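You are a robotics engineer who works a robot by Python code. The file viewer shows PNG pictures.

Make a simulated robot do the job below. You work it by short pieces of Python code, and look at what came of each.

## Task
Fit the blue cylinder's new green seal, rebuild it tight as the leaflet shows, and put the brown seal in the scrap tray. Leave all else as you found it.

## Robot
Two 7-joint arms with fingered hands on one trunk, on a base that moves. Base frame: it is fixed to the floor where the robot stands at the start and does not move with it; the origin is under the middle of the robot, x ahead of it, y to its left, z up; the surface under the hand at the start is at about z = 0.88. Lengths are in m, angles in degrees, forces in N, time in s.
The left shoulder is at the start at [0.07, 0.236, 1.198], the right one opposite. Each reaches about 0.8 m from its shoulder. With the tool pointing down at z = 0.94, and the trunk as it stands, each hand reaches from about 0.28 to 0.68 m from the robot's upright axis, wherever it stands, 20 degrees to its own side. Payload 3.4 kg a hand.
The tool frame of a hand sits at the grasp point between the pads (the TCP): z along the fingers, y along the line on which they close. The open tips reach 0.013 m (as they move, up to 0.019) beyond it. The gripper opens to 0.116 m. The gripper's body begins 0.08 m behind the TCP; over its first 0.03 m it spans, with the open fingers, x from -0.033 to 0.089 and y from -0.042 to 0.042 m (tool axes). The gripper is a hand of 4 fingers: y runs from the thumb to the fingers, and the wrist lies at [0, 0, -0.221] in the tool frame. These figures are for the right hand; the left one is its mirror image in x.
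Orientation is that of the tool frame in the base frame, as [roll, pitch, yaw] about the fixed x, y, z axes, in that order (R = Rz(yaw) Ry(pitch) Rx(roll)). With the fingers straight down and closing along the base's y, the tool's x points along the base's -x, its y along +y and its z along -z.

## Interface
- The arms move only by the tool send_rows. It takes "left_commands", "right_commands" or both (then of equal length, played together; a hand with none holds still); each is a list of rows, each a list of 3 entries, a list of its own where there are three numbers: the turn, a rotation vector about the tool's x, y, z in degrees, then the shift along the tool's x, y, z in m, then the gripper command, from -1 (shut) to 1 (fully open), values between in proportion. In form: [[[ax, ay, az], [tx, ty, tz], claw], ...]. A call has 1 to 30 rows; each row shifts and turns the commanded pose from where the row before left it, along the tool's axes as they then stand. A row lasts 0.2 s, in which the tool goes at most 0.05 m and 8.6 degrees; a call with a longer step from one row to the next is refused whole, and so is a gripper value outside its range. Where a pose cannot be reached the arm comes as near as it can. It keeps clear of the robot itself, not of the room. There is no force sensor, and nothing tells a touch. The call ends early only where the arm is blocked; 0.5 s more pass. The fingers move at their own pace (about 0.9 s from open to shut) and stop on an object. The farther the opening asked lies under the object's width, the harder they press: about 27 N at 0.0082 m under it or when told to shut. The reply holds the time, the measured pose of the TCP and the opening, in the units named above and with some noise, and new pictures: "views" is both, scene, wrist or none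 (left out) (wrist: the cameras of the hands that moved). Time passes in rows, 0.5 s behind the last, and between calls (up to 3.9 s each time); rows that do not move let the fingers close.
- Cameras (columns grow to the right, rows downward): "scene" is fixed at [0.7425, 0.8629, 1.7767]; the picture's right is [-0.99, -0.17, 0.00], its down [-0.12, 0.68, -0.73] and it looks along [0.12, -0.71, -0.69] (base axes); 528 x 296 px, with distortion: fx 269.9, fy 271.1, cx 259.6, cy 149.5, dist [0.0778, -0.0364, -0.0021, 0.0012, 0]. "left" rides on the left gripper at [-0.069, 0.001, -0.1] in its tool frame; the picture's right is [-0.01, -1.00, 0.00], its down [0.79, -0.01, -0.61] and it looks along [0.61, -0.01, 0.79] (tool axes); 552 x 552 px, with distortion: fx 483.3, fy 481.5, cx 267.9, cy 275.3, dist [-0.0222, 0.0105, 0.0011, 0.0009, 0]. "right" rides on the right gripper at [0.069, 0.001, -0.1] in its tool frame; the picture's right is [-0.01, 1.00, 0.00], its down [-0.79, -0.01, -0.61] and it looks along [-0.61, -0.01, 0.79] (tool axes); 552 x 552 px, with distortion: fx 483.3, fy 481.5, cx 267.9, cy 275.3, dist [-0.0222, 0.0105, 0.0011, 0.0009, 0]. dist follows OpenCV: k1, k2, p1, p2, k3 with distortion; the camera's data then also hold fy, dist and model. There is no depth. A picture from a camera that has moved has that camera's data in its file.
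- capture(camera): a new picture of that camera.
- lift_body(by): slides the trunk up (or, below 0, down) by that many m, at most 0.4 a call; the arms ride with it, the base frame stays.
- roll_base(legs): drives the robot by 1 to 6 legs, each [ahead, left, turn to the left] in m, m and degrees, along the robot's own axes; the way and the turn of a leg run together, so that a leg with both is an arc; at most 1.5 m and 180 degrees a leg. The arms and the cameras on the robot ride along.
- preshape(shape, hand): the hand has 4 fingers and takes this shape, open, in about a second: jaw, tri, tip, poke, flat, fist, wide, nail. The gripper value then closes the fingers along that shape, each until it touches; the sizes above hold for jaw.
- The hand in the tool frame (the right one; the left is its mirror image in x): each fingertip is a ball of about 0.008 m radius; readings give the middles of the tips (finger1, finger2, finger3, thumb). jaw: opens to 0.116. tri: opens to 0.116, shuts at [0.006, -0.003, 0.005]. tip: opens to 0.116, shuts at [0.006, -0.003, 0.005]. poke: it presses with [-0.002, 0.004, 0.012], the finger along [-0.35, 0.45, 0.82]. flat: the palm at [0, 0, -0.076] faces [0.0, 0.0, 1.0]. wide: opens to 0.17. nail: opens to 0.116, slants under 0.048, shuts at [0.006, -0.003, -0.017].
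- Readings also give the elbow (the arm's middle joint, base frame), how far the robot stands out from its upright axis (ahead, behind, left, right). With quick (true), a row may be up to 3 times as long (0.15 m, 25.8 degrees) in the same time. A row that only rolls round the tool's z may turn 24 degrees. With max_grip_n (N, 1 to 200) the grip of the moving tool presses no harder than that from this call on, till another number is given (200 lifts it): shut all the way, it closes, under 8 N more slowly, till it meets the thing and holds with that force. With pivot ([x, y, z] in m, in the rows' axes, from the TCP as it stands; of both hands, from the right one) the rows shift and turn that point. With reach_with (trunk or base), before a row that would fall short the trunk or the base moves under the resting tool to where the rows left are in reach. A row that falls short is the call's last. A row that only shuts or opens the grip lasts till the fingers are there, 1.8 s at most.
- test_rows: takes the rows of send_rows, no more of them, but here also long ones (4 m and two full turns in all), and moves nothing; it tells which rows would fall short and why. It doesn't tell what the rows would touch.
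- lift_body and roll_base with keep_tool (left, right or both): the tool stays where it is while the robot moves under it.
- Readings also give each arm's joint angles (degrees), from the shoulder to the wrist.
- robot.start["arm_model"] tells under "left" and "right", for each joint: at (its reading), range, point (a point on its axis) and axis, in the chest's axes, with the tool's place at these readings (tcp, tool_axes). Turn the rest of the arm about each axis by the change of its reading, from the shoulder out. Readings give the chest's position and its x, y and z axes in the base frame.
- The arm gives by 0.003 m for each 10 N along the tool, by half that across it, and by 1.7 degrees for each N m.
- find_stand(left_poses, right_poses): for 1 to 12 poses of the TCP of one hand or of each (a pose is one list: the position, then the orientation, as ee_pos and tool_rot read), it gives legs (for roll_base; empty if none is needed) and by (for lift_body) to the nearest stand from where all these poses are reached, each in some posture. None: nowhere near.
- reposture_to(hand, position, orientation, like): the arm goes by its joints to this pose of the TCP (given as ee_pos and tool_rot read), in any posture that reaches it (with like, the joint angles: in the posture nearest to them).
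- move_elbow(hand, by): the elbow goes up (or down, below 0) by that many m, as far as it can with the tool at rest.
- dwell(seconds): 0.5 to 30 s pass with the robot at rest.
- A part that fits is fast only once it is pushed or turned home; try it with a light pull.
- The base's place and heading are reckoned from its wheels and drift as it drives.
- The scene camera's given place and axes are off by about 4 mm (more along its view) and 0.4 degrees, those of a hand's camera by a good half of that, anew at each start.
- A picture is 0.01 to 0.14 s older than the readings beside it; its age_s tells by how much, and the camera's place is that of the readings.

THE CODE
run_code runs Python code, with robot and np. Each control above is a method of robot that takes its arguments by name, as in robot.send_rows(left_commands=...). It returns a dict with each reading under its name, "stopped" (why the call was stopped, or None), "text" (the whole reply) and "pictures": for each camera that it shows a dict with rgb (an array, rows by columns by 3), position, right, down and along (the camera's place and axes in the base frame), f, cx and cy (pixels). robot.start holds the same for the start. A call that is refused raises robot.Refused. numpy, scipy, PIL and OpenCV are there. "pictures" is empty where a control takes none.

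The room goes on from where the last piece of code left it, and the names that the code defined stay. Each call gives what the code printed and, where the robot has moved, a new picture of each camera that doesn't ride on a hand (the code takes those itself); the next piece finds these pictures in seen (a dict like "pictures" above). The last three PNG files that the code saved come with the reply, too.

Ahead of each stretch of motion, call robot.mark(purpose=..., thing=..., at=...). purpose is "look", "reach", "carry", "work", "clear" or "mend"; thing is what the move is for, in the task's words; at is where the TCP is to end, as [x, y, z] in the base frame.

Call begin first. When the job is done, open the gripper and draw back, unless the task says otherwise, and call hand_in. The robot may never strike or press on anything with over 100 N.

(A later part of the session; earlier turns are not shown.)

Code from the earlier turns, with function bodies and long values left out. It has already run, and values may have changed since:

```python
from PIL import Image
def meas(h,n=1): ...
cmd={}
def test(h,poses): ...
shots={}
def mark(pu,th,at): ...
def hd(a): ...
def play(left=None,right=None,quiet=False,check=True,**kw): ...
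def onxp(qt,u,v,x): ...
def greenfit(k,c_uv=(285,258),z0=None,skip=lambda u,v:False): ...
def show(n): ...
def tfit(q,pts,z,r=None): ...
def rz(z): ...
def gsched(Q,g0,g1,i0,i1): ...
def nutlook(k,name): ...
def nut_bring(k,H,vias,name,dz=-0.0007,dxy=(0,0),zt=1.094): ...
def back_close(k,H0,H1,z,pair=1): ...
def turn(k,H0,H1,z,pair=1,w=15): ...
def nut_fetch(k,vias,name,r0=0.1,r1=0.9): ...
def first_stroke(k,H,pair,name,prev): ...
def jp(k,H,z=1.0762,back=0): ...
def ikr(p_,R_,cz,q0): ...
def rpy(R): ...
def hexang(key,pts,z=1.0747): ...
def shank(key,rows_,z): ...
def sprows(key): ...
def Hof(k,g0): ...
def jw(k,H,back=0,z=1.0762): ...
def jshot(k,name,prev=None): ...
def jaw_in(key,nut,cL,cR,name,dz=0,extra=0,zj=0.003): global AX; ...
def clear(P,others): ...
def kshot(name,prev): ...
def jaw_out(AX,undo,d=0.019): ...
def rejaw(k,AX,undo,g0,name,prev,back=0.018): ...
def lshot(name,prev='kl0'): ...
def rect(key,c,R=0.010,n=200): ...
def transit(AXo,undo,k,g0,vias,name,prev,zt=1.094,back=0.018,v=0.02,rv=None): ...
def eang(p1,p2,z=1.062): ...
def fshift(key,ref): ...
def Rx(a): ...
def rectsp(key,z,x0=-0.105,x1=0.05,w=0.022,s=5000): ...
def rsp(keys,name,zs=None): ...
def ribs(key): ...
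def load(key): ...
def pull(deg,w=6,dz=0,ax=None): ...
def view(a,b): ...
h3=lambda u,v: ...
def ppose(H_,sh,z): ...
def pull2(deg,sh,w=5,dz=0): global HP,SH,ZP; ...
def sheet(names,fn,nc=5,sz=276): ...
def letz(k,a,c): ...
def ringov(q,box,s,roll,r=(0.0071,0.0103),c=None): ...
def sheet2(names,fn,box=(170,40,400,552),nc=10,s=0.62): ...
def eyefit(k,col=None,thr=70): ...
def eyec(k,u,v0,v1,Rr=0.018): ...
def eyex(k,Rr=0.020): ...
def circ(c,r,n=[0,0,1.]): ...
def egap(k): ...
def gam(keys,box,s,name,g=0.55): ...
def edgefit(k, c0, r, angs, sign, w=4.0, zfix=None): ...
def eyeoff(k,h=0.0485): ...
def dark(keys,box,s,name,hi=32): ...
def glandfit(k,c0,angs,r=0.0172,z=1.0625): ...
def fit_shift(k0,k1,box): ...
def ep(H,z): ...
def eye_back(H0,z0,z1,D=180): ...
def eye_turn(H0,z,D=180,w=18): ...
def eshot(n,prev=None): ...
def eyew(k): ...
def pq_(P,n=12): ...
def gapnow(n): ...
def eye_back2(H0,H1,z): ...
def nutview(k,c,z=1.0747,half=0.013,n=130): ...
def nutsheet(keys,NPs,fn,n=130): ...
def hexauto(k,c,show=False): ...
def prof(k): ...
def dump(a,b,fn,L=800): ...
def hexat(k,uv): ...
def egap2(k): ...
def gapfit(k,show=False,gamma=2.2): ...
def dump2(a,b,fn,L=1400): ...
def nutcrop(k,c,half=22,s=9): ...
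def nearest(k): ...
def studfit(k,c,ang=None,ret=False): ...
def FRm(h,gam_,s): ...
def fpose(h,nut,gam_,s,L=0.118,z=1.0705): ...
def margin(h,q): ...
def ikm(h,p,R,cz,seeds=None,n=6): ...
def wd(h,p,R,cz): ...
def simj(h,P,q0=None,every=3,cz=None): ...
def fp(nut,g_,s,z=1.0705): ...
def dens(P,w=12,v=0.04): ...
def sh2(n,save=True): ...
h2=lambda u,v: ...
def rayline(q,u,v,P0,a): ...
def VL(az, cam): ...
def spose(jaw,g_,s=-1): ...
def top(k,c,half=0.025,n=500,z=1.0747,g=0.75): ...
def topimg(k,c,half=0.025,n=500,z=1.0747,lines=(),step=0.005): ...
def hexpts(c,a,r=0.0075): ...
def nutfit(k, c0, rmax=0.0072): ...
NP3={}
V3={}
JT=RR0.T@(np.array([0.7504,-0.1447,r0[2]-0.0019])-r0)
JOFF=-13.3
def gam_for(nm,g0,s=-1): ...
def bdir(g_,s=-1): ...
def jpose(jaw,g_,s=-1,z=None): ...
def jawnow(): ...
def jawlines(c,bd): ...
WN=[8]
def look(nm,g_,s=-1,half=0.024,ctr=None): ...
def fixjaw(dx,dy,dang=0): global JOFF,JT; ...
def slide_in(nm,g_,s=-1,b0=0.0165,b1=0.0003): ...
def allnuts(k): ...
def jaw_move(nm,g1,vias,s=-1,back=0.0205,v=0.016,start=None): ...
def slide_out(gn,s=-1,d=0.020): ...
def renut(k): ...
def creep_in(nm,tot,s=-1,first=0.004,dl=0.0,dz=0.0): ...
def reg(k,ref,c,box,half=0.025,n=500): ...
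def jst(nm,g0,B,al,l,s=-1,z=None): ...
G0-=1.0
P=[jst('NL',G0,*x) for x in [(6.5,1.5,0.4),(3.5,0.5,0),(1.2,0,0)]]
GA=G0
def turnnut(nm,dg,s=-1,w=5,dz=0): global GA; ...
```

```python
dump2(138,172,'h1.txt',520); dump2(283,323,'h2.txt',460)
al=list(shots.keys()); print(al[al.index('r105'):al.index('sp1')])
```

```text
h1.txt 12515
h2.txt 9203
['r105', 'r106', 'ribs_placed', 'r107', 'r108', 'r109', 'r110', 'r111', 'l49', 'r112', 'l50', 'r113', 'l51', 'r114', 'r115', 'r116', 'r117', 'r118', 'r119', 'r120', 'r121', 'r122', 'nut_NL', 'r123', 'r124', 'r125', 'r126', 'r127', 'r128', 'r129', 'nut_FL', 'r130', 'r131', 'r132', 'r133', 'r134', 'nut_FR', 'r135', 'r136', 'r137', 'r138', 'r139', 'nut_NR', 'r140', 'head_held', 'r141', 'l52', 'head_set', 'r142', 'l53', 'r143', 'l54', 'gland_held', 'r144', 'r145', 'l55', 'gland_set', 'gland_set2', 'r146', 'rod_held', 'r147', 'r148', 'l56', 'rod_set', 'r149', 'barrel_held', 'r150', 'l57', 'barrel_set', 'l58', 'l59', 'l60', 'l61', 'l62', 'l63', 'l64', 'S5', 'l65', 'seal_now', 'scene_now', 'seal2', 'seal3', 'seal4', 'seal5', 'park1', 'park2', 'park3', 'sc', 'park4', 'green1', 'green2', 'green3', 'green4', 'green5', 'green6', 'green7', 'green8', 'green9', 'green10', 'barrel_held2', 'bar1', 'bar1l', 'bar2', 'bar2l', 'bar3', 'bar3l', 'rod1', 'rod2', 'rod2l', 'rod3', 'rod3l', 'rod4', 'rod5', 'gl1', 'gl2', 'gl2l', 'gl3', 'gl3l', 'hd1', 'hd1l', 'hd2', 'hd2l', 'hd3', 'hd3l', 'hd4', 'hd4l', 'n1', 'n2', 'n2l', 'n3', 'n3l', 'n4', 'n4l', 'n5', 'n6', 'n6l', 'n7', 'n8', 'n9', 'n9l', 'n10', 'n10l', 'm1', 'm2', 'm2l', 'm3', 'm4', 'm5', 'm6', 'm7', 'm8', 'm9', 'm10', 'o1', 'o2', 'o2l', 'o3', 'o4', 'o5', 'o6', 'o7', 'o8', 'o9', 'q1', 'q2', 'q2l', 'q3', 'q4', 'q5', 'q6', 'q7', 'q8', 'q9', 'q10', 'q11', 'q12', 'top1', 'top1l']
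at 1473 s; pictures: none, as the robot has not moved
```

View /workdir/runs/start0/h1.txt

```text
     1	##138
     2	p1,R1=cmd['right']; mark('carry','spanner',pS)
     3	play(right=path('right',[dict(p=p1+[0,0,0.005],n=1),dict(p=p1+[0,0,0.025],n=2)])); tips(); sync('right',False); p=shot('right','r102',save=False); p['aim']=cmd['right']
     4	side(['r101','r102'],(220,60,360,552),2,'a.png'); side(['r72','r102'],(230,60,340,140),7,'b.png')
     5	##139
     6	def setjaw(key,cL,cR,tL,tR,zj=0.003):
     7	    global JAW,JA,dju,lat
     8	    q=toolcam('right',shots[key]); a,b,c,d=[ontz(q,*x,zj) for x in (cL,cR,tL,tR)]
     9	    v=((c-a)+(d-b))/2; v[2]=0; n=(b-a); ang=np.degrees(np.arctan2(v[1],-v[0])); ang2=np.degrees(np.arctan2(-n[0],-n[1]))
    10	    print('jaw angle',ang.round(1),ang2.round(1),'width',np.linalg.norm(n).round(4),'centre',((a+b)/2+0.00375*dju).round(4)); return (a+b)/2,ang,ang2
    11	setjaw('r72',(265,110.5),(303.5,104.8),(256,90.5),(292.5,84.5))
    12	m,_,_=setjaw('r102',(256.8,108.8),(294.
    13	##140
    14	play(right=P); tips(); jaw_shot('FL','r103'); crop(shots['r103'],(220,45,330,135),9,'a.png',grid=10)
    15	##141
    16	jaw_off('r103',(253.5,59.3),(257.3,111.3),(293,105),0.003); jaw_off('r103',(253.5,59.3),(257.3,111.3),(293,105),0.0043)
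    17	print(a0,l0)
    18	side(['r102','r103'],(220,60,360,552),2,'a.png')
    19	##142
    20	mark('work','far-left nut',nutp('FL',1.076))
    21	p0,R0=cmd['right']; j0=p0+R0@JAW; j1=j0+R0@(dju*0.0242+lat*0.0001)+[0,0,0.0012]; R1=Rz(-1.0)@R0
    22	P=[]
    23	for f,fz in ((0.2,1),(0.42,1),(0.62,1),(0.82,1),(1,1)):
    24	    R=Rz(-1.0*min(1,f/0.62))@R0; j=j0+(j1-j0)*f; j[2]=j1[2]; P.append((j-R@JAW,R,-1.0))
    25	play(right=P); defl(); sync('right',False); p=shot('right','r104',save=False); p['aim']=cmd['right']; crop(p,(220,60,330,140),8,'a.png',grid=10)
    26	AX=cmd['right'][0]+cmd['right'][1]@JAW; print(AX,nutp('FL',0))
    27	##143
    28	p0,R0=cmd['right']; p1=p0+R0@(dju*0.001); AX=p1+R0@JAW
    29	P=spin('right',AX,28.5,w=3,start=(p1,R0,-1.0))
    30	play(right=P); defl(); sync('right',False); p=shot('right','r105'); p['aim']=cmd['right']; crop(p,(220,60,330,140),8,'a.png',grid=10)
    31	##144
    32	NANG['FL']=24
    33	pR=np.array([0.6703,0.1655,0.9012])-0.002*hd(71.4); RR=RH('right',71.4)
    34	mark('carry','spanner to the ribs',pR)
    35	P=spin('right',AX,-3.5,w=3.5); p,R,g=P[-1]
    36	P+=path('right',[dict(p=p-R@dju*0.004+[0,0,0.006],n=1),dict(p=p-R@dju*0.007+[0,0,0.016],n=1)],start=P[-1])
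    37	p=P[-1][0]
    38	P+=curve('right',[p+[-0.015,0.06,0.005],[0.655,0.07,1.03],pR+[0,-0.01,0.04],pR],RR,v=0.022,w=7.5,r0=0.08,r1=0.85,start=P[-1],rad=0.03)
    39	print(len(P))
    40	for p,R,g in P[::2]: print(p.round(3),(p+R@JAW).round(3))
    41	play(right=P); tips(); sync
    42	##145
    43	p0,R0=cmd['right']; RIB_GRASP3=(p0+R0@[0,0.002,0],R0.copy())
    44	mark('clear','spanner',p0+[0,0,0.22])
    45	play(right=[(p0,R0,G(0.018)),(p0,R0,G(0.03)),(p0+[0,0,0.008],R0,G(0.036)),(p0+[0,0,0.025],R0,G(0.045))],quiet=True); sync('right',False); p=shot('right','ribs_placed'); p['aim']=cmd['right']
    46	r=rd(robot.lift_body(by=0.2)); print(r['stopped'],r['chest position'])
    47	r=rd(robot.preshape(shape='flat',hand='right')); grip['right']=1.0; sync('right'); sync('left'); tips(); report('right'); shot('right','r107')
    48	##146
    49	F1=np.array([0.0185,0.0315,0.0160])
    50	def fpose(k,H,th,r,z): R=RH('right',H); return nutp(k,z)+r*hd(th)-R@F1,R
    51	H=140; p1,R1=fpose('NL',H,H,0.0185,1.0728)
    52	mark('reach','near-left nut',p1)
    53	P=curve('right',[p1+[0,0.01,0.045],p1],R1,v=0.035,r1=0.85,rad=0.03)
    54	play(right=P); tips(); sync('right'); p=shot('right','r108',save=False); p['aim']=cmd['right']
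    55	q=cal('r108'); over(q,[hexa('NL',1.0747,39),circ(cmd['right'][0]+R1@F1,0.008,Rcam(q))],(60,300,300,552),4,'a.png')
    56	##147
    57	F1=np.array([0.0185,0.0323,0.0150])
    58	def orb(k,H,th0,th1,z0,z1,r=0.0133,step=22.5,r_in=None,r_out=None):
    59	    n=max(1,int(np.ceil(abs(th1-th0)/step))); P=[]
    60	    for i in range(1,n+1):
    61	        f=i/n; rr=r
    62	        if r_in and i==1: rr=(r+r_in)/2
    63	        if r_out and i==n: rr=r_out
    64	        P.append((*fpose(k,H,th0+(th1-th0)*f,rr,z0+(z1-z0)*f),grip['right']))
    65	    return P
    66	mark('work','near-left nut',cmd['right'][0])
    67	P=[(*fpose('NL',H,H-10,0.0133,1.0728),1.0)]+orb('NL',H,H-10,H+10,1.0728,1.0728,step=10)
    68	play(right=P); def
    69	##148
    70	P=[(*fpose('NL',H,H+12,0.0120,1.0724),1.0)]+orb('NL',H,H+12,H+32,1.0724,1.0724,r=0.012,step=10)
    71	play(right=P); defl(); sync('right',False); p=shot('right','r110',save=False); p['aim']=cmd['right']
    72	q=cal('r110'); over(q,[hexa('NL',1.0747,39)],(60,340,260,552),4,'a.png')
    73	##149
    74	P=orb('NL',H,H+32,H+360,1.0724,1.0744,r=0.012,step=22.5)
    75	play(right=P); defl(); sync('right',False); p=shot('right','r111',save=False); p['aim']=cmd['right']
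    76	q=cal('r111'); over(q,[hexa('NL',1.0747,39),circ(nutp('NL',1.0747+0.0025),0.0075),circ(nutp('NL',1.073),0.003)],(60,340,260,552),5,'a.png')
    77	##150
    78	crop(shots['r109'],(115,410,210,505),9,'a.png',grid=5); a=Image.open('a.png').copy(); crop(shots['r111'],(104,409,199,504),9,'a.png',grid=5); b=Image.open('a.png')
    79	W=Image.new('RGB',(a.width*2,a.height)); W.paste(a,(0,0)); W.paste(b,(a.width,0)); W.save('a.png')
    80	p=shot('left','l49',save=False); p['aim']=cmd['left']; c=proj(cal('l49'),nutp('NL',1.07))[0]; print(c); u,v=c.astype(int); crop(p,(u-50,v-50,u+50,v+40),9,'b.png',grid=10)
    81	##151
    82	def eorb(k,H,th0,th1,z0,z1,rx=0.0118,ry=0.0095,step=22.5,off=np.zeros(3)):
    83	    n=max(1,int(np.ceil(abs(th1-th0)/step))); R=RH('right',H); P=[]
    84	    for i in range(1,n+1):
    85	        f=i/n; t=np.radians(th0+(th1-th0)*f)
    86	        P.append((nutp(k,z0+(z1-z0)*f)+off+rx*np.cos(t)*hd(H)+ry*np.sin(t)*hd(H+90)-R@F1,R,grip['right']))
    87	    return P
    88	P=eorb('NL',H,0,22.5,1.0725,1.072)+eorb('NL',H,22.5,360,1.072,1.073)
    89	play(right=P); defl(); sync('right',False); p=shot('right','r112',save=False); p['aim']=cmd['right']
    90	side(['r111','r
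    91	##152
    92	p=shots['r112']; q=cal('r112'); over(q,[hexa('NL',1.0747,39),sq(0.04,1.062),circ(cyl(0,0,1.062),0.016)],(0,0,552,552),2,'a.png')
    93	p=shot('left','l50',save=False); p['aim']=cmd['left']; side(['l49','l50'],(280,210,430,420),5,'b.png')
    94	##153
    95	p0,R0=cmd['right']; p1=p0-hd(H)*0.0305
    96	mark('mend','cylinder, let it down gently',p1)
    97	play(right=path('right',[dict(p=p1,n=12)])); defl(); sync('right',False); p=shot('right','r113',save=False); p['aim']=cmd['right']
    98	q=cal('r113'); over(q,[hexa('NL',1.0747,39),sq(0.04,1.062),circ(cyl(0,0,1.062),0.016)],(0,200,352,552),3,'a.png')
    99	p=shot('left','l51',save=False); p['aim']=cmd['left']; side(['l49','l51'],(280,210,430,420),5,'b.png')
   100	##154
   101	p0,R0=cmd['right']; R1=RH('right',85); pa=tcp_for(nutp('NL',0),R1,1,0)+[0,0,1.135]
   102	mark('reach','near-left nut',pa-[0,0,0.0575])
   103	play(right=curve('right',[p0+[0,0,0.03],pa],R1,v=0.02,r0=0.25,rad=0.015),quiet=True)
   104	rd(robot.preshape(shape='tri',hand='right')); grip['right']=1.0; sync('right',False)
   105	play(right=path('right',[dict(g=G(0.024),n=1),dict(p=pa-[0,0,0.04],n=3)])); sync('right'); p=shot('right','r114',save=False); p['aim']=cmd['right']
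   106	q=cal('r114'); over(q,[hexa('NL',1.0747,0),circ(nutp('NL',1.073),0.003),s
   107	##155
   108	NP={k:nutp(k,0) for k in NUT}
   109	d=onz(q,287.5,406.3,1.073)-nutp('NL',1.073); print(d); NP['NL']=NP['NL']+d*0.7
   110	def npose(k,H,z,pair=1): R=RH('right',H); return tcp_for(NP[k],R,pair,0)+[0,0,z],R
   111	def arc(k,H0,H1,z0,z1,g,pair=1,w=8.4,ease=False):
   112	    n=int(np.ceil(abs(H1-H0)/w)); wt=np.ones(n)
   113	    if ease: wt=np.r_[0.5,np.ones(n-1),0.5]
   114	    return [(*npose(k,H0+(H1-H0)*f,z0+(z1-z0)*f,pair),g) for f in np.cumsum(wt)/wt.sum()]
   115	GO,GC=G(0.021),G(0.008)
   116	mark('work','near-left nut',npose('NL',98,1.0778)[0])
   117	P=path('right',[di
   118	##156
   119	GO=G(0.022)
   120	def strokes(k,Ha,Hb,n,z0,dz,pair=1,wt=14,wr=19,zmin=1.0778):
   121	    # start closed at Hb; each stroke: open, swing back to Ha, close, turn to Hb
   122	    P=[]; z=z0
   123	    for i in range(n):
   124	        za,zb=max(z,zmin),max(z+dz,zmin)
   125	        P+=[(*npose(k,Hb,za,pair),GO)]+arc(k,Hb,Ha,za,za,GO,pair,w=wr,ease=True)+[(*npose(k,Ha,za,pair),GC)]*2+arc(k,Ha,Hb,za,zb,GC,pair,w=wt,ease=True); z+=dz
   126	    return P
   127	P=strokes('NL',48,168,1,1.0776,0.00042); print(len(P))
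   128	def playq(P,**kw):
   129	    a=dict(right_commands=torows('right'
   130	##157
   131	def playq(P,**kw):
   132	    return play(right=P,check=False,quiet=True,quick=True,**kw)
   133	def run(k,Ha,Hb,n,z0,dz,pair=1,**kw):
   134	    z=z0
   135	    for i in range(n):
   136	        playq(strokes(k,Ha,Hb,1,z,dz,pair,**kw)); z+=dz
   137	        T=np.array(last['right_fingertips'])*1000; a=(0,3) if pair==1 else (1,2); e=cmd['right'][1].T@(meas('right')[0]-cmd['right'][0])*1000
   138	        print(i,'tips',T[a,1].round(1),T[a,2].round(1),'err',e.round(1),last['time_s'])
   139	        if T[a[0],1]-T[a[1],1]<19 or np.abs(e).max()>3.5: print('odd'); break
   140	   
   141	##158
   142	sync('right'); p0,R0=cmd['right']; print(p0-npose('NL',168,zz)[0], heading('right'))
   143	shots['r118']['aim']=cmd['right']; q=cal('r118'); print(onz(q,289.3,388.5,1.073)-NP['NL'], [ (proj(toolcam('right',shots['r118']),[0.019,0,z])) for z in (0.002,0.005)])
   144	p1=npose('NL',168,zz)[0]
   145	play(right=[(p1+[0,0,0.001],R0,GC),(p1+[0,0,0.002],R0,GC)]); defl(); p=shot('right','r119',save=False); side(['r118','r119'],(240,330,340,440),6,'a.png')
   146	##159
   147	def strokes(k,Ha,Hb,n,z0,dz,pair=1,zlim=1.0778,gc=None):
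   148	    P=[]; z=z0; gc=GC if gc is None else gc; D=Hb-Ha
   149	    for i in range(n):
   150	        za,zb=max(z,zlim),max(z+dz,zlim)
   151	        P+=[(*npose(k,Hb+np.sign(D)*0.7,za,pair),GO)]
   152	        P+=[(*npose(k,Hb-D*f,za,pair),GO) for f in (0.09,0.295,0.5,0.705,0.91)]+[(*npose(k,Ha-np.sign(D)*0.7,za,pair),G(0.017))]
   153	        P+=[(*npose(k,Ha,za,pair),gc)]
   154	        P+=[(*npose(k,Ha+D*f,za+(zb-za)*f,pair),gc) for f in (0.06,0.22,0.395,0.57,0.745,0.915,1.0)]; z+=dz
   155	    return P
   156	def
   157	##160
   158	def lifttest(dz=0.002):
   159	    p0,R0=cmd['right']; play(right=[(p0+[0,0,dz/2],R0,grip['right']),(p0+[0,0,dz],R0,grip['right'])],quiet=True); defl()
   160	zz=run('NL',48,168,2,1.0790,0.0004); lifttest(); nshot('r121','r120')
   161	##161
   162	zz=run('NL',48,168,2,1.0802,0.0004); lifttest(); nshot('r122','r121')
   163	##162
   164	ch=np.array(last['chest position']); print(ch)
   165	NS={'NL':uw(0.53,0.22,0),'FL':uw(0.53,0.16,0),'FR':uw(0.53,0.10,0),'NR':uw(0.53,0.04,0)}
   166	for k,Hs in (('NL',(168,110)),('FL',(78,20)),('FR',(168,110)),('NR',(258,200))):
   167	  for H in Hs:
   168	    R=RH('right',H); p=tcp_for(NS[k],R,-1 if k=='FR' else 1,0)+[0,0,0.8935]
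   169	    q,e,ea=ik('right',p,R,ch,-20.9,np.array([90,40,-90,100,-90,80,115-H],float)); print(k,H,p.round(3),q.round(0),round(e*1000,1),round(ea,1))
   170	##163
   171	NG={}
   172	def nut_away(k,Hd,pair=1):
   173	    p0,R0=cmd['right']; R1=RH('right',Hd); p1=tcp_for(NS[k],R1,pair,0)+[0,0,0.8938]
   174	    mark('carry','nut to the mat',p1)
   175	    P=path('right',[dict(p=p0+[0,0,0.004],n=1),dict(p=p0+[0,0,0.012],n=1)])
   176	    out=(NP[k]-C)/np.linalg.norm(NP[k]-C)
   177	    via={'NL':[p0+[0,0,0.02]+0.03*out],'NR':[p0+[0,0,0.02]+0.05*hd(190)],'FL':[p0+[0,0,0.025]+0.07*hd(110)],'FR':[p0+[0,0,0.025]+0.06*hd(230),cyl(-0.11,-0.07,1.09)]}[k]
   178	    P+=curve('right',via+[p1+[0,0,0.07],p1],R1,v=0.035,w=8.3,r0=0.1,r1=0.9,sta
   179	##164
   180	SH=NP['NL']-nutp('NL',0)
   181	for k in ('FL','FR','NR'): NP[k]=nutp(k,0)+SH
   182	def to_nut(k,H,pair,name,via,rel=True):
   183	    p0,R0=cmd['right']; p1,R1=npose(k,H,1.093,pair); mark('reach',k+' nut',npose(k,H,1.0778,pair)[0])
   184	    P=[(p0,R0,G(0.022)),(p0+[0,0,0.008],R0,G(0.024))]
   185	    dH=H-heading('right') if abs(H-heading('right'))<179 else None
   186	    P+=curve('right',[p0+[0,0,0.06]]+via+[p1+[0,0,0.03],p1],R1,v=0.04,w=8.3,r0=0.08,r1=0.92,start=P[-1],rad=0.03)
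   187	    play(right=P); sync('right',False); p=shot('right',name,save=False);
   188	##165
   189	NP['FL']=NP['FL']+0.0005*hd(57)-0.0003*hd(-33)
   190	mark('work','far-left nut',npose('FL',78,1.0778)[0])
   191	P=path('right',[dict(p=npose('FL',-33,1.0778)[0],g=GO,n=2)])+[(*npose('FL',-33,1.0778),GC)]+arc('FL',-33,12,1.0778,1.0778,GC,w=6)
   192	play(right=P,max_grip_n=8); defl(); sync('right',False); nshot('r124','r115')
   193	##166
   194	P=[(*npose('FL',12,1.0770),GO),(*npose('FL',25,1.0766),GO)][:1]+arc('FL',12,27,1.077,1.0764,GO)+[(*npose('FL',27,1.0760),G(0.004)),(*npose('FL',27,1.0755),G(0.004))]+arc('FL',27,67,1.0755,1.0755,G(0.004),w=5)
   195	play(right=P,max_grip_n=22); defl(); sync('right',False); nshot('r125','r124')
   196	##167
   197	def playq(P,**kw):
   198	    return play(right=P,check=False,quiet=True,quick=True,max_grip_n=8,**kw)
   199	test('right',[(*npose('FL',H,1.0778),GO) for H in (60,50,40,30,20,10,0,-10,-20,-30,-42)][::1]) if False else None
   200	zz=run('FL',-42,78,2,1.0754,0.0004); nshot('r126','r124')
   201	##168
   202	zz=run('FL',-42,78,4,zz,0.0004); nshot('r127','r126')
   203	##169
   204	zz=run('FL',-42,78,7,zz,0.00042); nshot('r128'); lifttest(0.003); nshot('r129','r128')
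   205	##170
   206	nut_away('FL',78)
   207	##171
   208	to_nut('FR',50,-1,'r130',[np.array([0.575,-0.10,1.08]),np.array([0.655,-0.265,1.13])])
   209	##172
   210	NP['FR']=NP['FR']+0.0004*hd(-40)
   211	mark('work','far-right nut',npose('FR',168,1.0778,-1)[0])
   212	P=path('right',[dict(p=npose('FR',50,1.0772,-1)[0],g=GO,n=2)])+[(*npose('FR',49,1.077,-1),G(0.006))]+arc('FR',49,89,1.077,1.077,G(0.006),-1,w=7)
   213	play(right=P,max_grip_n=13); defl(); sync('right',False); nshot('r131',box=(230,200,340,320))
```

View /workdir/runs/start0/h2.txt

```text
     1	##283
     2	z=run('NR',258,138,10,1.0798,-0.00042); print(z)
     3	nshot('n6','n4',box=(230,330,350,460))
     4	p=shot('left','n6l',save=False); side(['n4l','n6l'],(285,255,335,295),14,'b.png')
     5	##284
     6	for k_ in ['r112','r113','r114','r115','r116','r117','r118','r119','r123','r124','r125','r135','r136','r137','r138','r139','n6']:
     7	    p=shots[k_]; v=-p['R'][:,0]; print(k_,p['tcp'],round(np.degrees(np.arctan2(v[1],v[0]))%360))
     8	side(['r135','r136','r137','r138','r139','n6'],(245,335,330,440),4,'a.png')
     9	##285
    10	side(['r115','r116','r136','r137','n6'],(250,338,326,435),5,'cmp1.png')
    11	##286
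    12	z=run('NR',258,138,1,1.0772,0,zlim=1.0772); nshot('n7','n6',box=(230,330,350,460))
    13	##287
    14	def back_close(k,H0,H1,z,pair=1):
    15	    D=H1-H0; n=max(2,int(np.ceil(abs(D)/24)))
    16	    P=[(*npose(k,H0-np.sign(D)*0.7,z,pair),GO)]+[(*npose(k,H0+D*(i+1)/(n+1),z,pair),GO) for i in range(n)]+[(*npose(k,H1+np.sign(D)*0.7,z,pair),G(0.017)),(*npose(k,H1,z,pair),GC)]
    17	    return P
    18	def turn(k,H0,H1,z,pair=1,w=15):
    19	    n=max(2,int(np.ceil(abs(H1-H0)/w))); return [(*npose(k,H0+(H1-H0)*(i+1)/n,z,pair),GC) for i in range(n)]
    20	playq(back_close('NR',138,198,1.0772)+turn('N
    21	##288
    22	playq(turn('NR',168,138,1.0772)+back_close('NR',138,258,1.0772)+turn('NR',258,168,1.0772,w=19)); sync('right',False); defl(); nshot('n9','n8',box=(230,330,350,460))
    23	##289
    24	p=shot('left','n9l',save=False)
    25	p0,R0=cmd['right']
    26	mark('clear','nut',p0+[0,0,0.012])
    27	play(right=[(p0,R0,G(0.028)),(p0+[0,0,0.004],R0,G(0.028)),(p0+[0,0,0.010],R0,G(0.028))]); sync('right',False); defl()
    28	nshot('n10','n9',box=(230,330,350,460))
    29	p=shot('left','n10l',save=False); side(['hd4l','n9l','n10l'],(205,235,355,495),4,'b.png')
    30	##290
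    31	def nut_fetch(k,vias,name,r0=0.1,r1=0.9):
    32	    p1,R1,pair=NG[k]; p1=p1+[0,0,-0.0005]; mark('reach','nut',p1)
    33	    Q=curve('right',vias+[p1+[0,0,0.07],p1],R1,G(0.026),v=0.035,w=8.3,r0=r0,r1=r1,rad=0.035)
    34	    play(right=Q); nutlook(k,name)
    35	p0=cmd['right'][0]
    36	nut_fetch('FR',[p0+0.06*hd(150)+[0,0,0.008]],'m1')
    37	##291
    38	pf=npose('FR',168,1.155,-1)[0]
    39	nut_bring('FR',168,[np.array([0.62,-0.165,1.155]),pf],'m2',dz=-0.0004,dxy=(0.0005,0.0007))
    40	##292
    41	k='FR'; R0=cmd['right'][1]; NP[k]=NP[k]+R0@[0,-0.0012,0]; NP[k][2]=0
    42	mark('work','nut',npose(k,168,1.081,-1)[0])
    43	play(right=[(*npose(k,168,z,-1),GC) for z in (1.092,1.089,1.086,1.083,1.081)]); defl()
    44	nshot('m3','m2',box=(230,215,350,335))
    45	##293
    46	def first_stroke(k,H,pair,name,prev):
    47	    P=[(*npose(k,H-120*f,1.0806-0.0004*f,pair),GC) for f in (0.04,0.14,0.28,0.43,0.58,0.73,0.87,0.96,1.0)]
    48	    P+=[(*npose(k,H-120,z,pair),GC) for z in (1.0812,1.0824)]
    49	    playq(P); sync('right',False); defl()
    50	    nshot(name,prev,box=(230,215,350,335) if pair<0 else (230,330,350,460))
    51	first_stroke('FR',168,-1,'m4','m3')
    52	##294
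    53	z=run('FR',168,48,11,1.0798,-0.00042,-1,zlim=1.0775); print(z)
    54	nshot('m5','m4',box=(230,215,350,335))
    55	##295
    56	playq(back_close('FR',48,168,1.0772,-1)+turn('FR',168,123,1.0772,-1)); sync('right',False); defl(); nshot('m6','m5',box=(230,215,350,335))
    57	##296
    58	playq(turn('FR',123,108,1.0772,-1,w=8)); sync('right',False); defl(); nshot('m7','m6',box=(230,215,350,335))
    59	##297
    60	playq(turn('FR',108,58,1.0772,-1,w=13)); sync('right',False); defl(); nshot('m8','m7',box=(230,215,350,335))
    61	##298
    62	playq(turn('FR',58,48,1.0772,-1,w=8)+back_close('FR',48,168,1.0772,-1)+turn('FR',168,118,1.0772,-1,w=13)); sync('right',False); defl(); nshot('m9','m8',box=(230,215,350,335))
    63	##299
    64	playq(turn('FR',118,108,1.0772,-1,w=5)); sync('right',False); defl(); nshot('m10','m9',box=(230,215,350,335))
    65	##300
    66	VERT={'NR':23,'FR':18}
    67	p0,R0=cmd['right']; mark('clear','nut',p0+[0,0,0.06])
    68	play(right=[(p0,R0,G(0.024))],quiet=True)
    69	nut_fetch('NL',[p0+[0,0,0.085],np.array([0.63,-0.09,1.14])],'o1',r0=0.15)
    70	##301
    71	nut_bring('NL',168,[np.array([0.63,-0.08,1.10])],'o2',dz=-0.0005,dxy=(0,-0.0011))
    72	##302
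    73	k='NL'; R0=cmd['right'][1]; NP[k]=NP[k]+R0@[0.0003,-0.0004,0]; NP[k][2]=0
    74	mark('work','nut',npose(k,168,1.081)[0])
    75	play(right=[(*npose(k,168,z),GC) for z in (1.092,1.089,1.086,1.083,1.081)]); defl()
    76	nshot('o3','o2',box=(230,330,350,460))
    77	if meas('right')[0][2]-cmd['right'][0][2]<0.0022: first_stroke('NL',168,1,'o4','o3')
    78	##303
    79	z=run('NL',168,48,11,1.0798,-0.00042,1,zlim=1.0773); nshot('o5','o4',box=(230,330,350,460))
    80	##304
    81	playq(back_close('NL',48,168,1.0766)+turn('NL',168,116,1.0766,w=13)); sync('right',False); defl(); nshot('o6','o5',box=(230,330,350,460))
    82	##305
    83	playq(turn('NL',116,88,1.0766,w=10)); sync('right',False); defl(); nshot('o7','o6',box=(230,330,350,460))
    84	##306
    85	playq(back_close('NL',88,152,1.0768)+turn('NL',152,114,1.0768,w=13)); sync('right',False); defl(); nshot('o8','o7',box=(230,330,350,460))
    86	##307
    87	playq(turn('NL',114,52,1.0768,w=13)); sync('right',False); defl(); nshot('o9','o8',box=(230,330,350,460))
    88	##308
    89	VERT['NL']=20
    90	p0,R0=cmd['right']; mark('clear','nut',p0+[0,0,0.03])
    91	play(right=[(p0,R0,G(0.026))],quiet=True)
    92	nut_fetch('FL',[p0+[0,0,0.04],p0+0.07*hd(130)+[0,0,0.035]],'q1',r0=0.15)
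    93	##309
    94	nut_bring('FL',78,[np.array([0.66,-0.07,1.115]),np.array([0.735,-0.125,1.125])],'q2',dz=-0.0007,dxy=(0.0005,-0.0014))
    95	##310
    96	k='FL'; R0=cmd['right'][1]; NP[k]=NP[k]+R0@[-0.0012,0.0001,0]; NP[k][2]=0
    97	mark('work','nut',npose(k,78,1.081)[0])
    98	play(right=[(*npose(k,78,z),GC) for z in (1.092,1.089,1.086,1.083,1.081)]); defl()
    99	nshot('q3','q2',box=(230,330,350,460))
   100	if meas('right')[0][2]-cmd['right'][0][2]<0.0022: first_stroke('FL',78,1,'q4','q3')
   101	##311
   102	NP[k]=NP[k]+R0@[0.0008,-0.0005,0]; NP[k][2]=0
   103	first_stroke('FL',78,1,'q4','q3')
   104	##312
   105	z=run('FL',78,-42,11,1.0798,-0.00042,1,zlim=1.0775); nshot('q5','q4',box=(230,330,350,460))
   106	playq(back_close('FL',-42,78,1.0772)+turn('FL',78,-6,1.0772,w=17)); sync('right',False); defl(); nshot('q6','q5',box=(230,330,350,460))
   107	##313
   108	playq(turn('FL',-6,-42,1.0772,w=13)+back_close('FL',-42,78,1.0772)+turn('FL',78,52,1.0772,w=10)); sync('right',False); defl(); nshot('q7','q6',box=(230,330,350,460))
   109	##314
   110	playq(turn('FL',52,-4,1.0772,w=13)); sync('right',False); defl(); nshot('q8','q7',box=(230,330,350,460))
   111	##315
   112	playq(back_close('FL',-4,60,1.0772)+turn('FL',60,-7,1.0772,w=14)); sync('right',False); defl(); nshot('q9','q8',box=(230,330,350,460))
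   113	##316
   114	playq(back_close('FL',-7,40,1.0770)+turn('FL',40,14,1.0770,w=7)); sync('right',False); defl(); nshot('q10','q9',box=(230,330,350,460))
   115	##317
   116	VERT['FL']=37
   117	for k_ in ['setjaw','jaw_pose','jaw_off','jaw_out','jaw_shot','jaw_path','jaw_in','span_pose','shankfit','scan','prof','rows','nutp','hexa','cyl','RINGW','ringrow','zt']:
   118	    try: print(inspect.getsource(globals()[k_]))
   119	    except Exception as e: print(k_,e)
   120	for n in ['JAW','JA','ZS','AX','NANG','GAM','dju','lat','NUT','RIBH','RING','SPA','SPR','SPH']: print(n,globals().get(n))
   121	for i in range(56,112):
   122	    k_='r%d'%i
   123	    if k_ in shots:
   124	      
   125	##318
   126	for k_ in ['setjaw','jaw_pose','jaw_off','jaw_out']: print(inspect.getsource(globals()[k_]))
   127	print(l0,a0)
   128	side(['r70','r72','r102','ribs_placed'],(190,30,380,552),2,'cmp1.png')
   129	side(['r74','r75','r76','r77','r78','r79'],(235,55,325,150),3,'cmp2.png')
   130	side(['r82','r83','r85','r86','r104','r105'],(235,55,325,150),3,'cmp3.png')
   131	##319
   132	def jp(k,H,z=1.0762,back=0):
   133	    R=RH('right',H); return NP[k]-(R@JAW)*[1,1,0]+back*hd(H+180+JA)+[0,0,z],R
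   134	print(np.array(AM['right']['range']).tolist(), last['right_joint angles'])
   135	q0s=[[100,10,-108,55,-70,85,150],[90,5,-80,50,-60,90,160],[120,-10,-60,40,-20,110,160],[80,-15,-30,40,10,100,165],[100,20,-130,50,-90,70,160]]
   136	for cz in (1.07,1.15,1.22,1.28,1.34):
   137	    for H in (-70,-78,-86,-94):
   138	        p_,R_=jp('FL',H); out=[]
   139	        for q0 in q0s:
   140	         
   141	##320
   142	def ikr(p_,R_,cz,q0):
   143	    q,e,ea=ik('right',p_,R_,np.array([0.2305,0.146,cz]),-20.9,np.array(q0,float)); return q.round(0).astype(int).tolist(),round(e*1000,1),round(ea,1)
   144	for cz in (1.07,1.15,1.22,1.28):
   145	    print('chest',cz)
   146	    print('  ribs normal',ikr(*RIB_GRASP3,cz,[100,-10,-120,70,-70,70,110]),'flipped',ikr(*RIB_GRASP3,cz,[100,-10,-120,70,110,-70,-70]))
   147	    for k_,H in (('FL',-45),('FL',-95),('NL',4),('NL',-45),('NR',7),('NR',-42),('FR',62),('FR',14
   148	##321
   149	P=[(*npose('FL',14,1.0765),GO),(*npose('FL',26,1.0760),GO),(*npose('FL',37,1.0757),G(0.017)),(*npose('FL',37,1.0757),-1)]+[(*npose('FL',H,1.0757),-1) for H in (33,27,21,15,10)]
   150	mark('work','nut',npose('FL',10,1.0757)[0])
   151	play(right=P,check=False,quiet=True,quick=True,max_grip_n=22); sync('right',False); defl(); nshot('q11','q10',box=(230,330,350,460))
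   152	##322
   153	p0,R0=cmd['right']; mark('clear','nut',p0+[0,0,0.07])
   154	play(right=[(p0,R0,G(0.012)),(p0,R0,G(0.028))],max_grip_n=8,quiet=True); defl()
   155	mark('reach','spanner',RIB_GRASP3[0])
   156	e=np.array([0.665,-0.13,1.16])
   157	P=curve('right',[p0+[0,0,0.05],p0+[-0.02,0.02,0.075],e],RH('right',-5),v=0.035,rad=0.02,r0=0.3)
   158	p_=shot('right','q12',save=False)
   159	e=np.array([0.70,-0.02,1.19]); P=curve('right',[p0+[0,0,0.06],e],RH('right',35),v=0.035,rad=0.03,r0=0.2)
   160	play(right=P); sync('r
   161	##323
   162	VERT['FL']=24
   163	def rpy(R): return [float(x) for x in Rot.from_matrix(R).as_euler('xyz',degrees=True)]
   164	tp=np.array([0.655,0.10,1.16]); tR=RH('right',65)
   165	qf=ikr(tp,tR,1.283,[110,-5,-104,70,118,-90,-100]); print(qf)
   166	try:
   167	    r=rd(robot.reposture_to(hand='right',position=[float(x) for x in tp],orientation=rpy(tR),like=[float(x) for x in qf[0]]))
   168	    print(r['text']); sync('right')
   169	except robot.Refused as e: print('refused',e)
```

```python
def cylyaw(k):
    o={nm:nutfit(k,NP3[nm],rmax=0.0058)[0] for nm in NP3}
    return 0.5*(np.degrees(np.arctan2(*(o['FL']-o['NR'])[1::-1]))-45+np.degrees(np.arctan2(*(o['NL']-o['FR'])[1::-1]))-135)
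print([round(cylyaw('wl%d'%k),2) for k in (7,13,14,24,26)])
for i in range(2):
    turnnut('NL',8,w=2.7); y=cylyaw('wl%d'%(WN[0]-1)); print('yaw',round(y,2))
    e=(cmd['right'][1].T@(meas('right')[0]-cmd['right'][0]))[2]
    if e<-0.0062 or y<-33.8: break
```

```text
[np.float64(-32.87), np.float64(-33.05), np.float64(-32.79), np.float64(-32.65), np.float64(-32.91)]
27 NL gam 76.8 nut [ 0.6965 -0.1565] ang 12.2 (0.38) jaw cmd [ 0.6961 -0.1544  1.0703] arm [ 2.4  0.3 -4.8] [ 0.3  1.  -0. ] tips z [1.4, 2.1, 2.5, 1.1]
    NR 32.0 (+0.8,-0.4) NL 12.2 (+0.3,-0.9) FL 59.4 (+0.5,-0.6) FR 47.7 (+0.6,-0.6)
    mat corner px [0.38 1.11]
yaw -32.82
28 NL gam 68.8 nut [ 0.7044 -0.1559] ang 7.8 (0.25) jaw cmd [ 0.6961 -0.1544  1.0703] arm [ 3.3  0.7 -6.1] [0.4 2.  0.1] tips z [-0.2, 2.6, 2.5, 0.6]
    NR 27.1 (+5.3,+2.7) NL 7.8 (+8.2,-0.3) FL 54.1 (+5.5,-3.5) FR 42.9 (+2.4,-1.3)
    mat corner px [-0.5   1.81]
yaw -37.09
at 1475 s; pictures: scene, a.png
```

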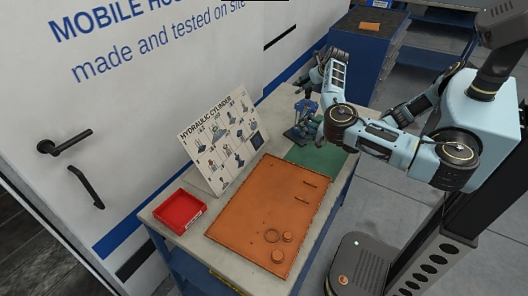

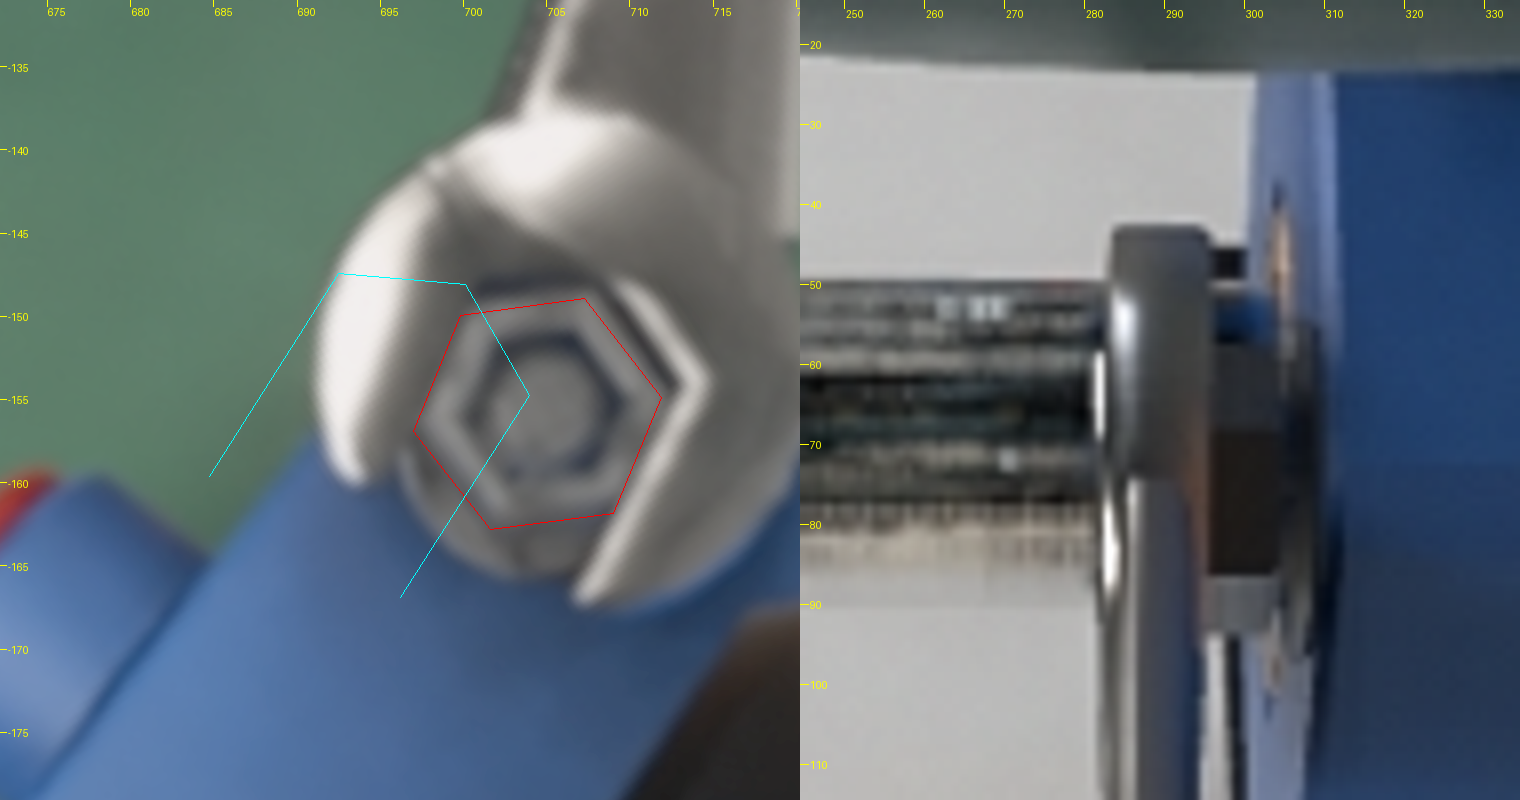

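```python
j=jawnow(); mark('clear','near-left nut',jpose(j+0.02*bdir(76),76)[0])
P=[jpose(j+f*np.array([0.0062,0.0003,0]),GA+f*6.0,-1,j[2]) for f in (0.3,0.65,1.0)]
play(right=P,quiet=True); GA+=6.0
NP3={nm:v[0] for nm,v in {nm:nutfit('wl28',NP3[nm]+[0.005,0,0],rmax=0.0058) for nm in NP3}.items()}
look('NL',GA); allnuts('wl%d'%(WN[0]-1)); print(cylyaw('wl%d'%(WN[0]-1)),NP3)
Image.fromarray(shots['wr%d'%(WN[0]-1)]['rgb']).resize((828,828)).save('b.png')
```

```text
29 NL gam 74.8 nut [ 0.704  -0.1553] ang 8.3 (0.30) jaw cmd [ 0.7023 -0.1541  1.0703] arm [ 2.4  1.8 -1.2] [0.4 0.  0.1] tips z [0.8, 1.6, 2.5, 1.2]
    NR 27.0 (-0.6,+0.4) NL 8.3 (-1.0,+0.6) FL 55.5 (-0.5,+0.4) FR 41.4 (-0.7,+0.5)
    mat corner px [-1.68  0.62]
-37.16442322615876 {'NR': array([ 0.66910569, -0.20216422,  0.        ]), 'NL': array([ 0.70499497, -0.15589803,  0.        ]), 'FL': array([ 0.75130292, -0.19114362,  0.        ]), 'FR': array([ 0.71626695, -0.23777356,  0.        ])}
at 1476 s; pictures: scene, a.png, b.png
```

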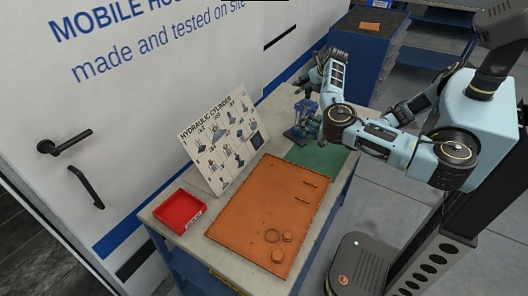

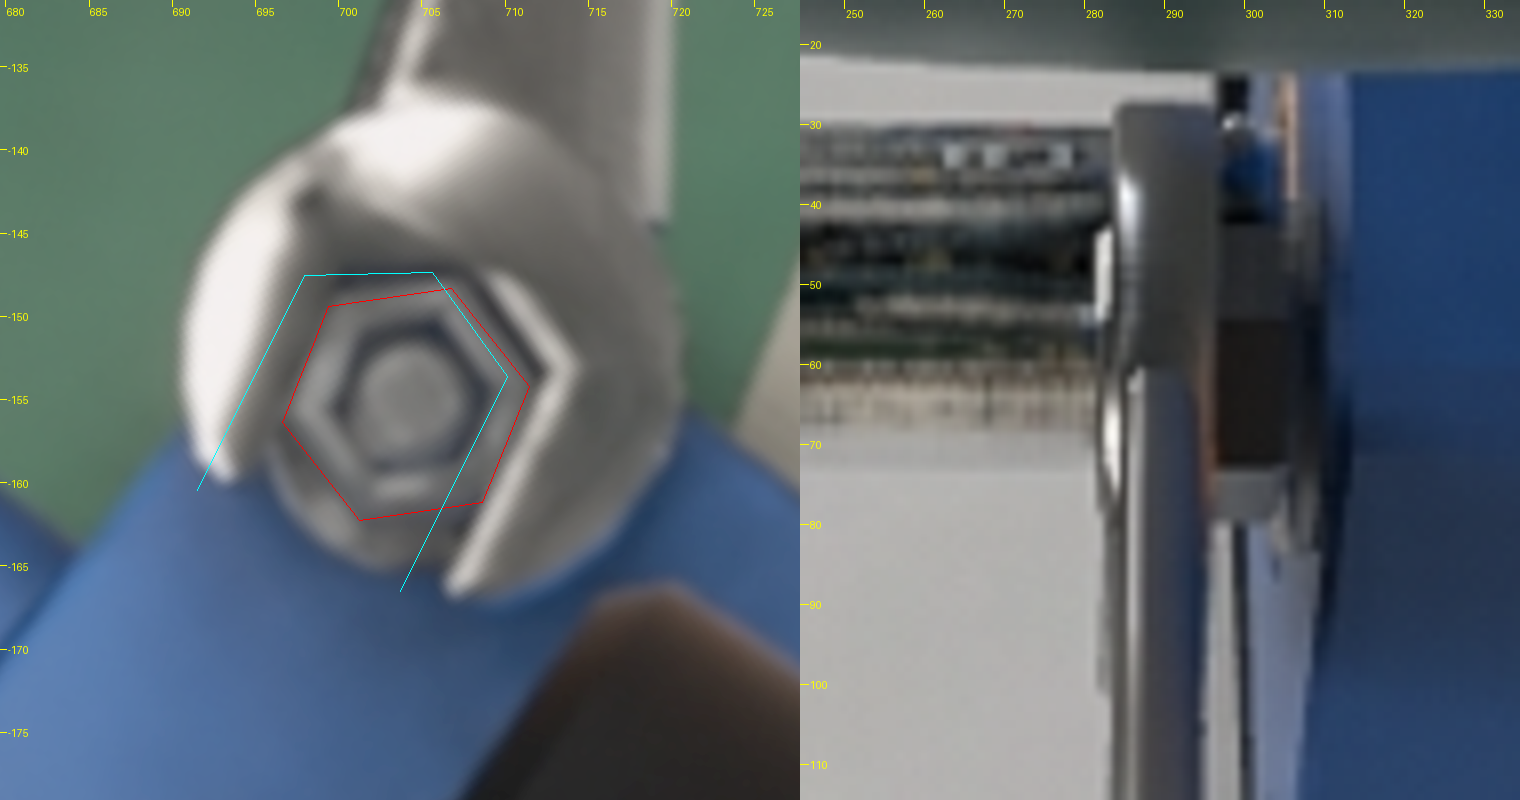

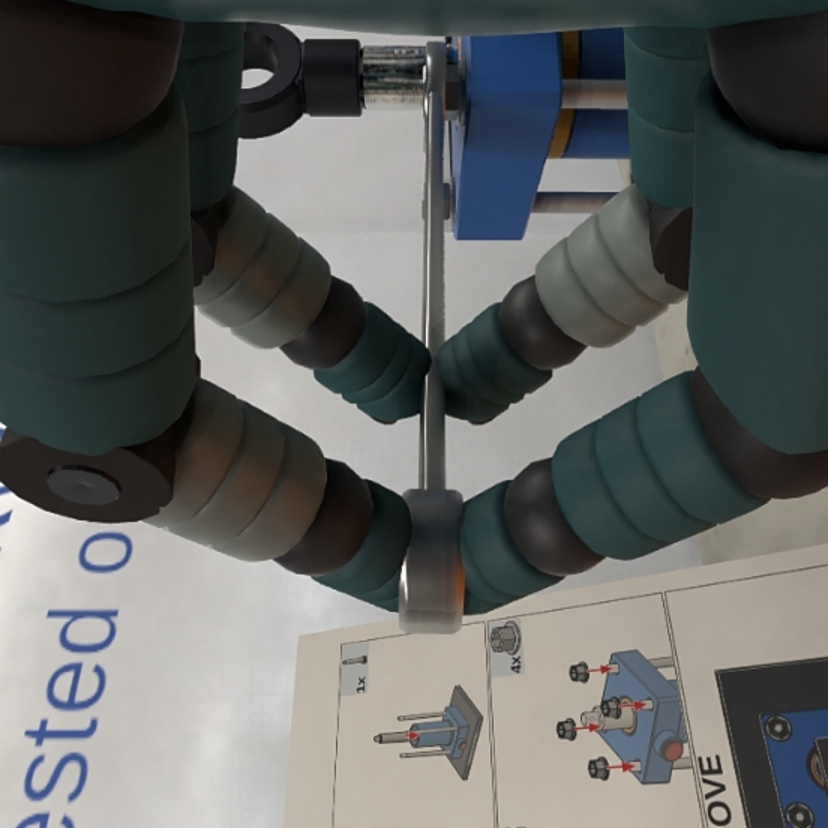

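```python
renut('wl29'); V3.update(NL=7.5,NR=27.2,FL=55.2,FR=42.0)
fixjaw(1.2,-0.6,-0.5); print(JT,JOFF)
j=jawnow()+[0.0008,0,0]; gn=GA+3.6
P=[jpose(j,GA+1.8,-1,j[2]),jpose(j,gn,-1,j[2])]+[jpose(j+b*bdir(gn),gn,-1,j[2]) for b in (0.004,0.012,0.020)]
G0=gam_for('FL',66); print(G0); ZM=ZN=1.0706
Q=jaw_move('FL',G0+10,[(0.724,-0.130),(0.752,-0.152)],start=P[-1],back=0.0185)
test('right',P+Q+[jst('FL',G0,0,-a,0) for a in (0,8,14,18,22,26,30)])
play(right=P,quiet=True)
mark('reach','far-left nut, with the spanner',jpose(NP3['FL'],G0)[0]); play(right=Q,quiet=True); GA=G0+10
look('FL',GA,half=0.017,ctr=NP3['FL']+0.007*bdir(GA)); allnuts('wl%d'%(WN[0]-1))
```

```text
nuts shift [-0.6  0.5  0. ]
[-0.13064825 -0.004       0.0067157 ] -11.8
67.0
right hand would fall short: row 18, 19 (row 18: the arm would meet the robot's body; short by 0.005 m and 2.0 degrees; the last pose is in reach with the trunk moved by -0.05 m; with reach_with the robot looks for a place from which the rows are in reach)
right fingertips at the last pose, as now bent (base frame): [[0.866, -0.096, 1.078], [0.837, -0.119, 1.081], [0.837, -0.119, 1.068], [0.866, -0.096, 1.07]]
30 FL gam 77.0 nut [ 0.7512 -0.1908] ang 55.3 (0.36) jaw cmd [ 0.7584 -0.1739  1.0706] arm [ 1.7 -1.2 -0.2] [0.3 0.2 0.2] tips z [0.8, 1.1, 2.5, 0.2]
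    NR 27.5 (+0.0,-0.2) NL 7.7 (-0.2,-0.1) FL 55.3 (+0.5,-0.1) FR 43.6 (-0.1,-0.1)
    mat corner px [-1.33  0.32]
at 1479 s; pictures: scene, a.png
```

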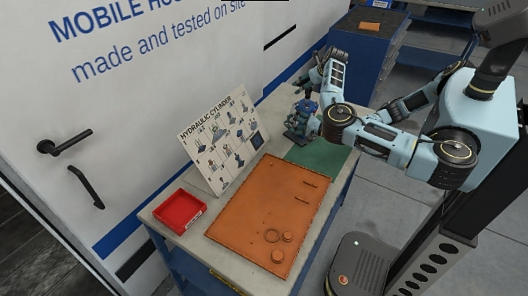

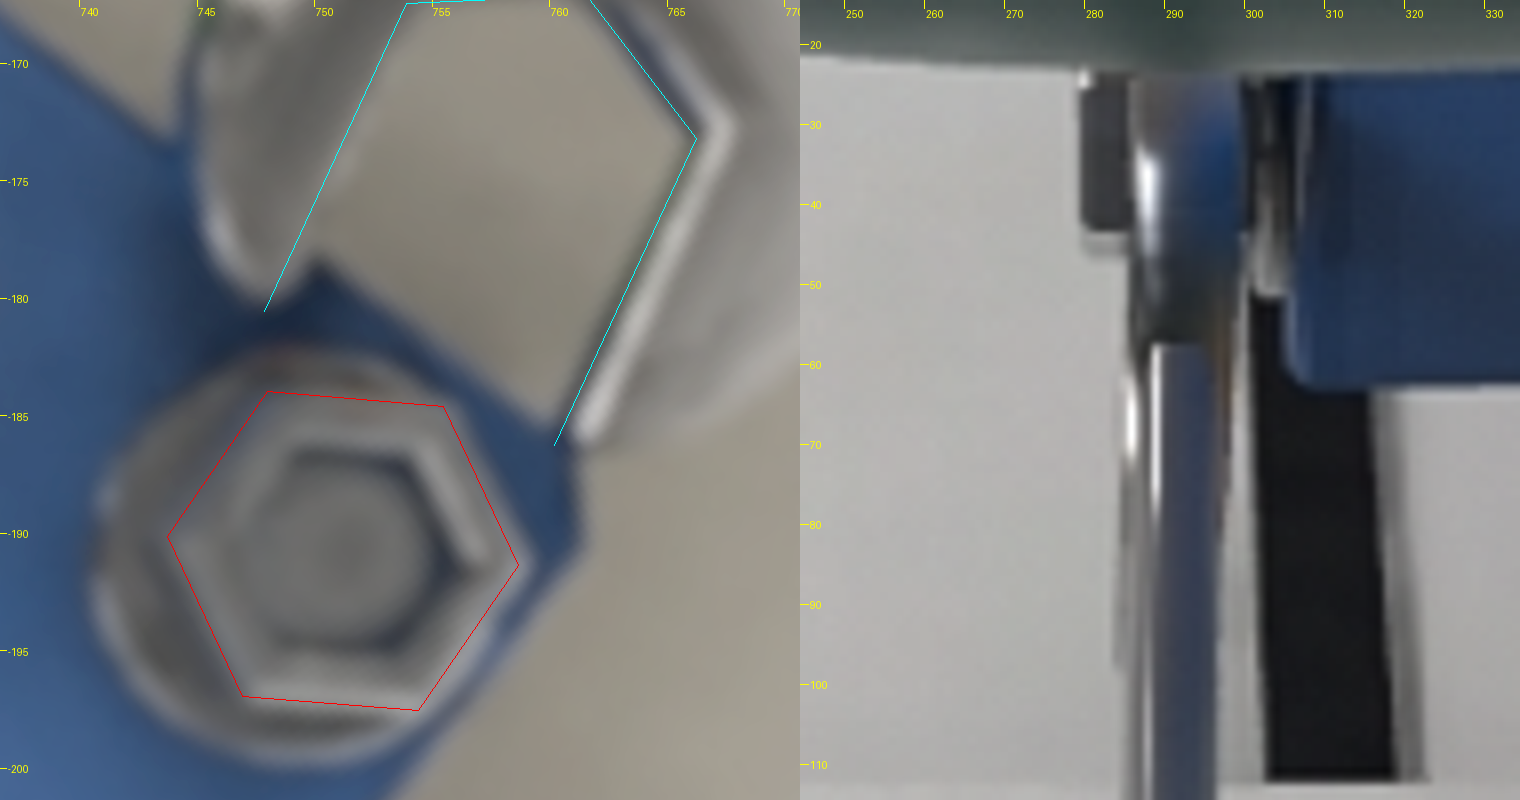

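```python
fixjaw(1.35,0.05); NP3['FL']=np.array([0.7512,-0.1908,0]); ZN=ZM=1.0717
P=[jst('FL',G0,*x) for x in [(17.2,10,-0.2),(15.6,10,-0.4),(14.2,10,-0.4)]]
play(right=P,quiet=True); look('FL',GA,half=0.015,ctr=NP3['FL']+0.004*bdir(GA))
```

```text
31 FL gam 77.0 nut [ 0.7512 -0.1908] ang 55.5 (0.37) jaw cmd [ 0.7568 -0.1777  1.0717] arm [1.3 0.4 0. ] [0.1 0.  0.1] tips z [0.8, 1.1, 2.5, 0.2]
at 1480 s; pictures: scene, a.png
```

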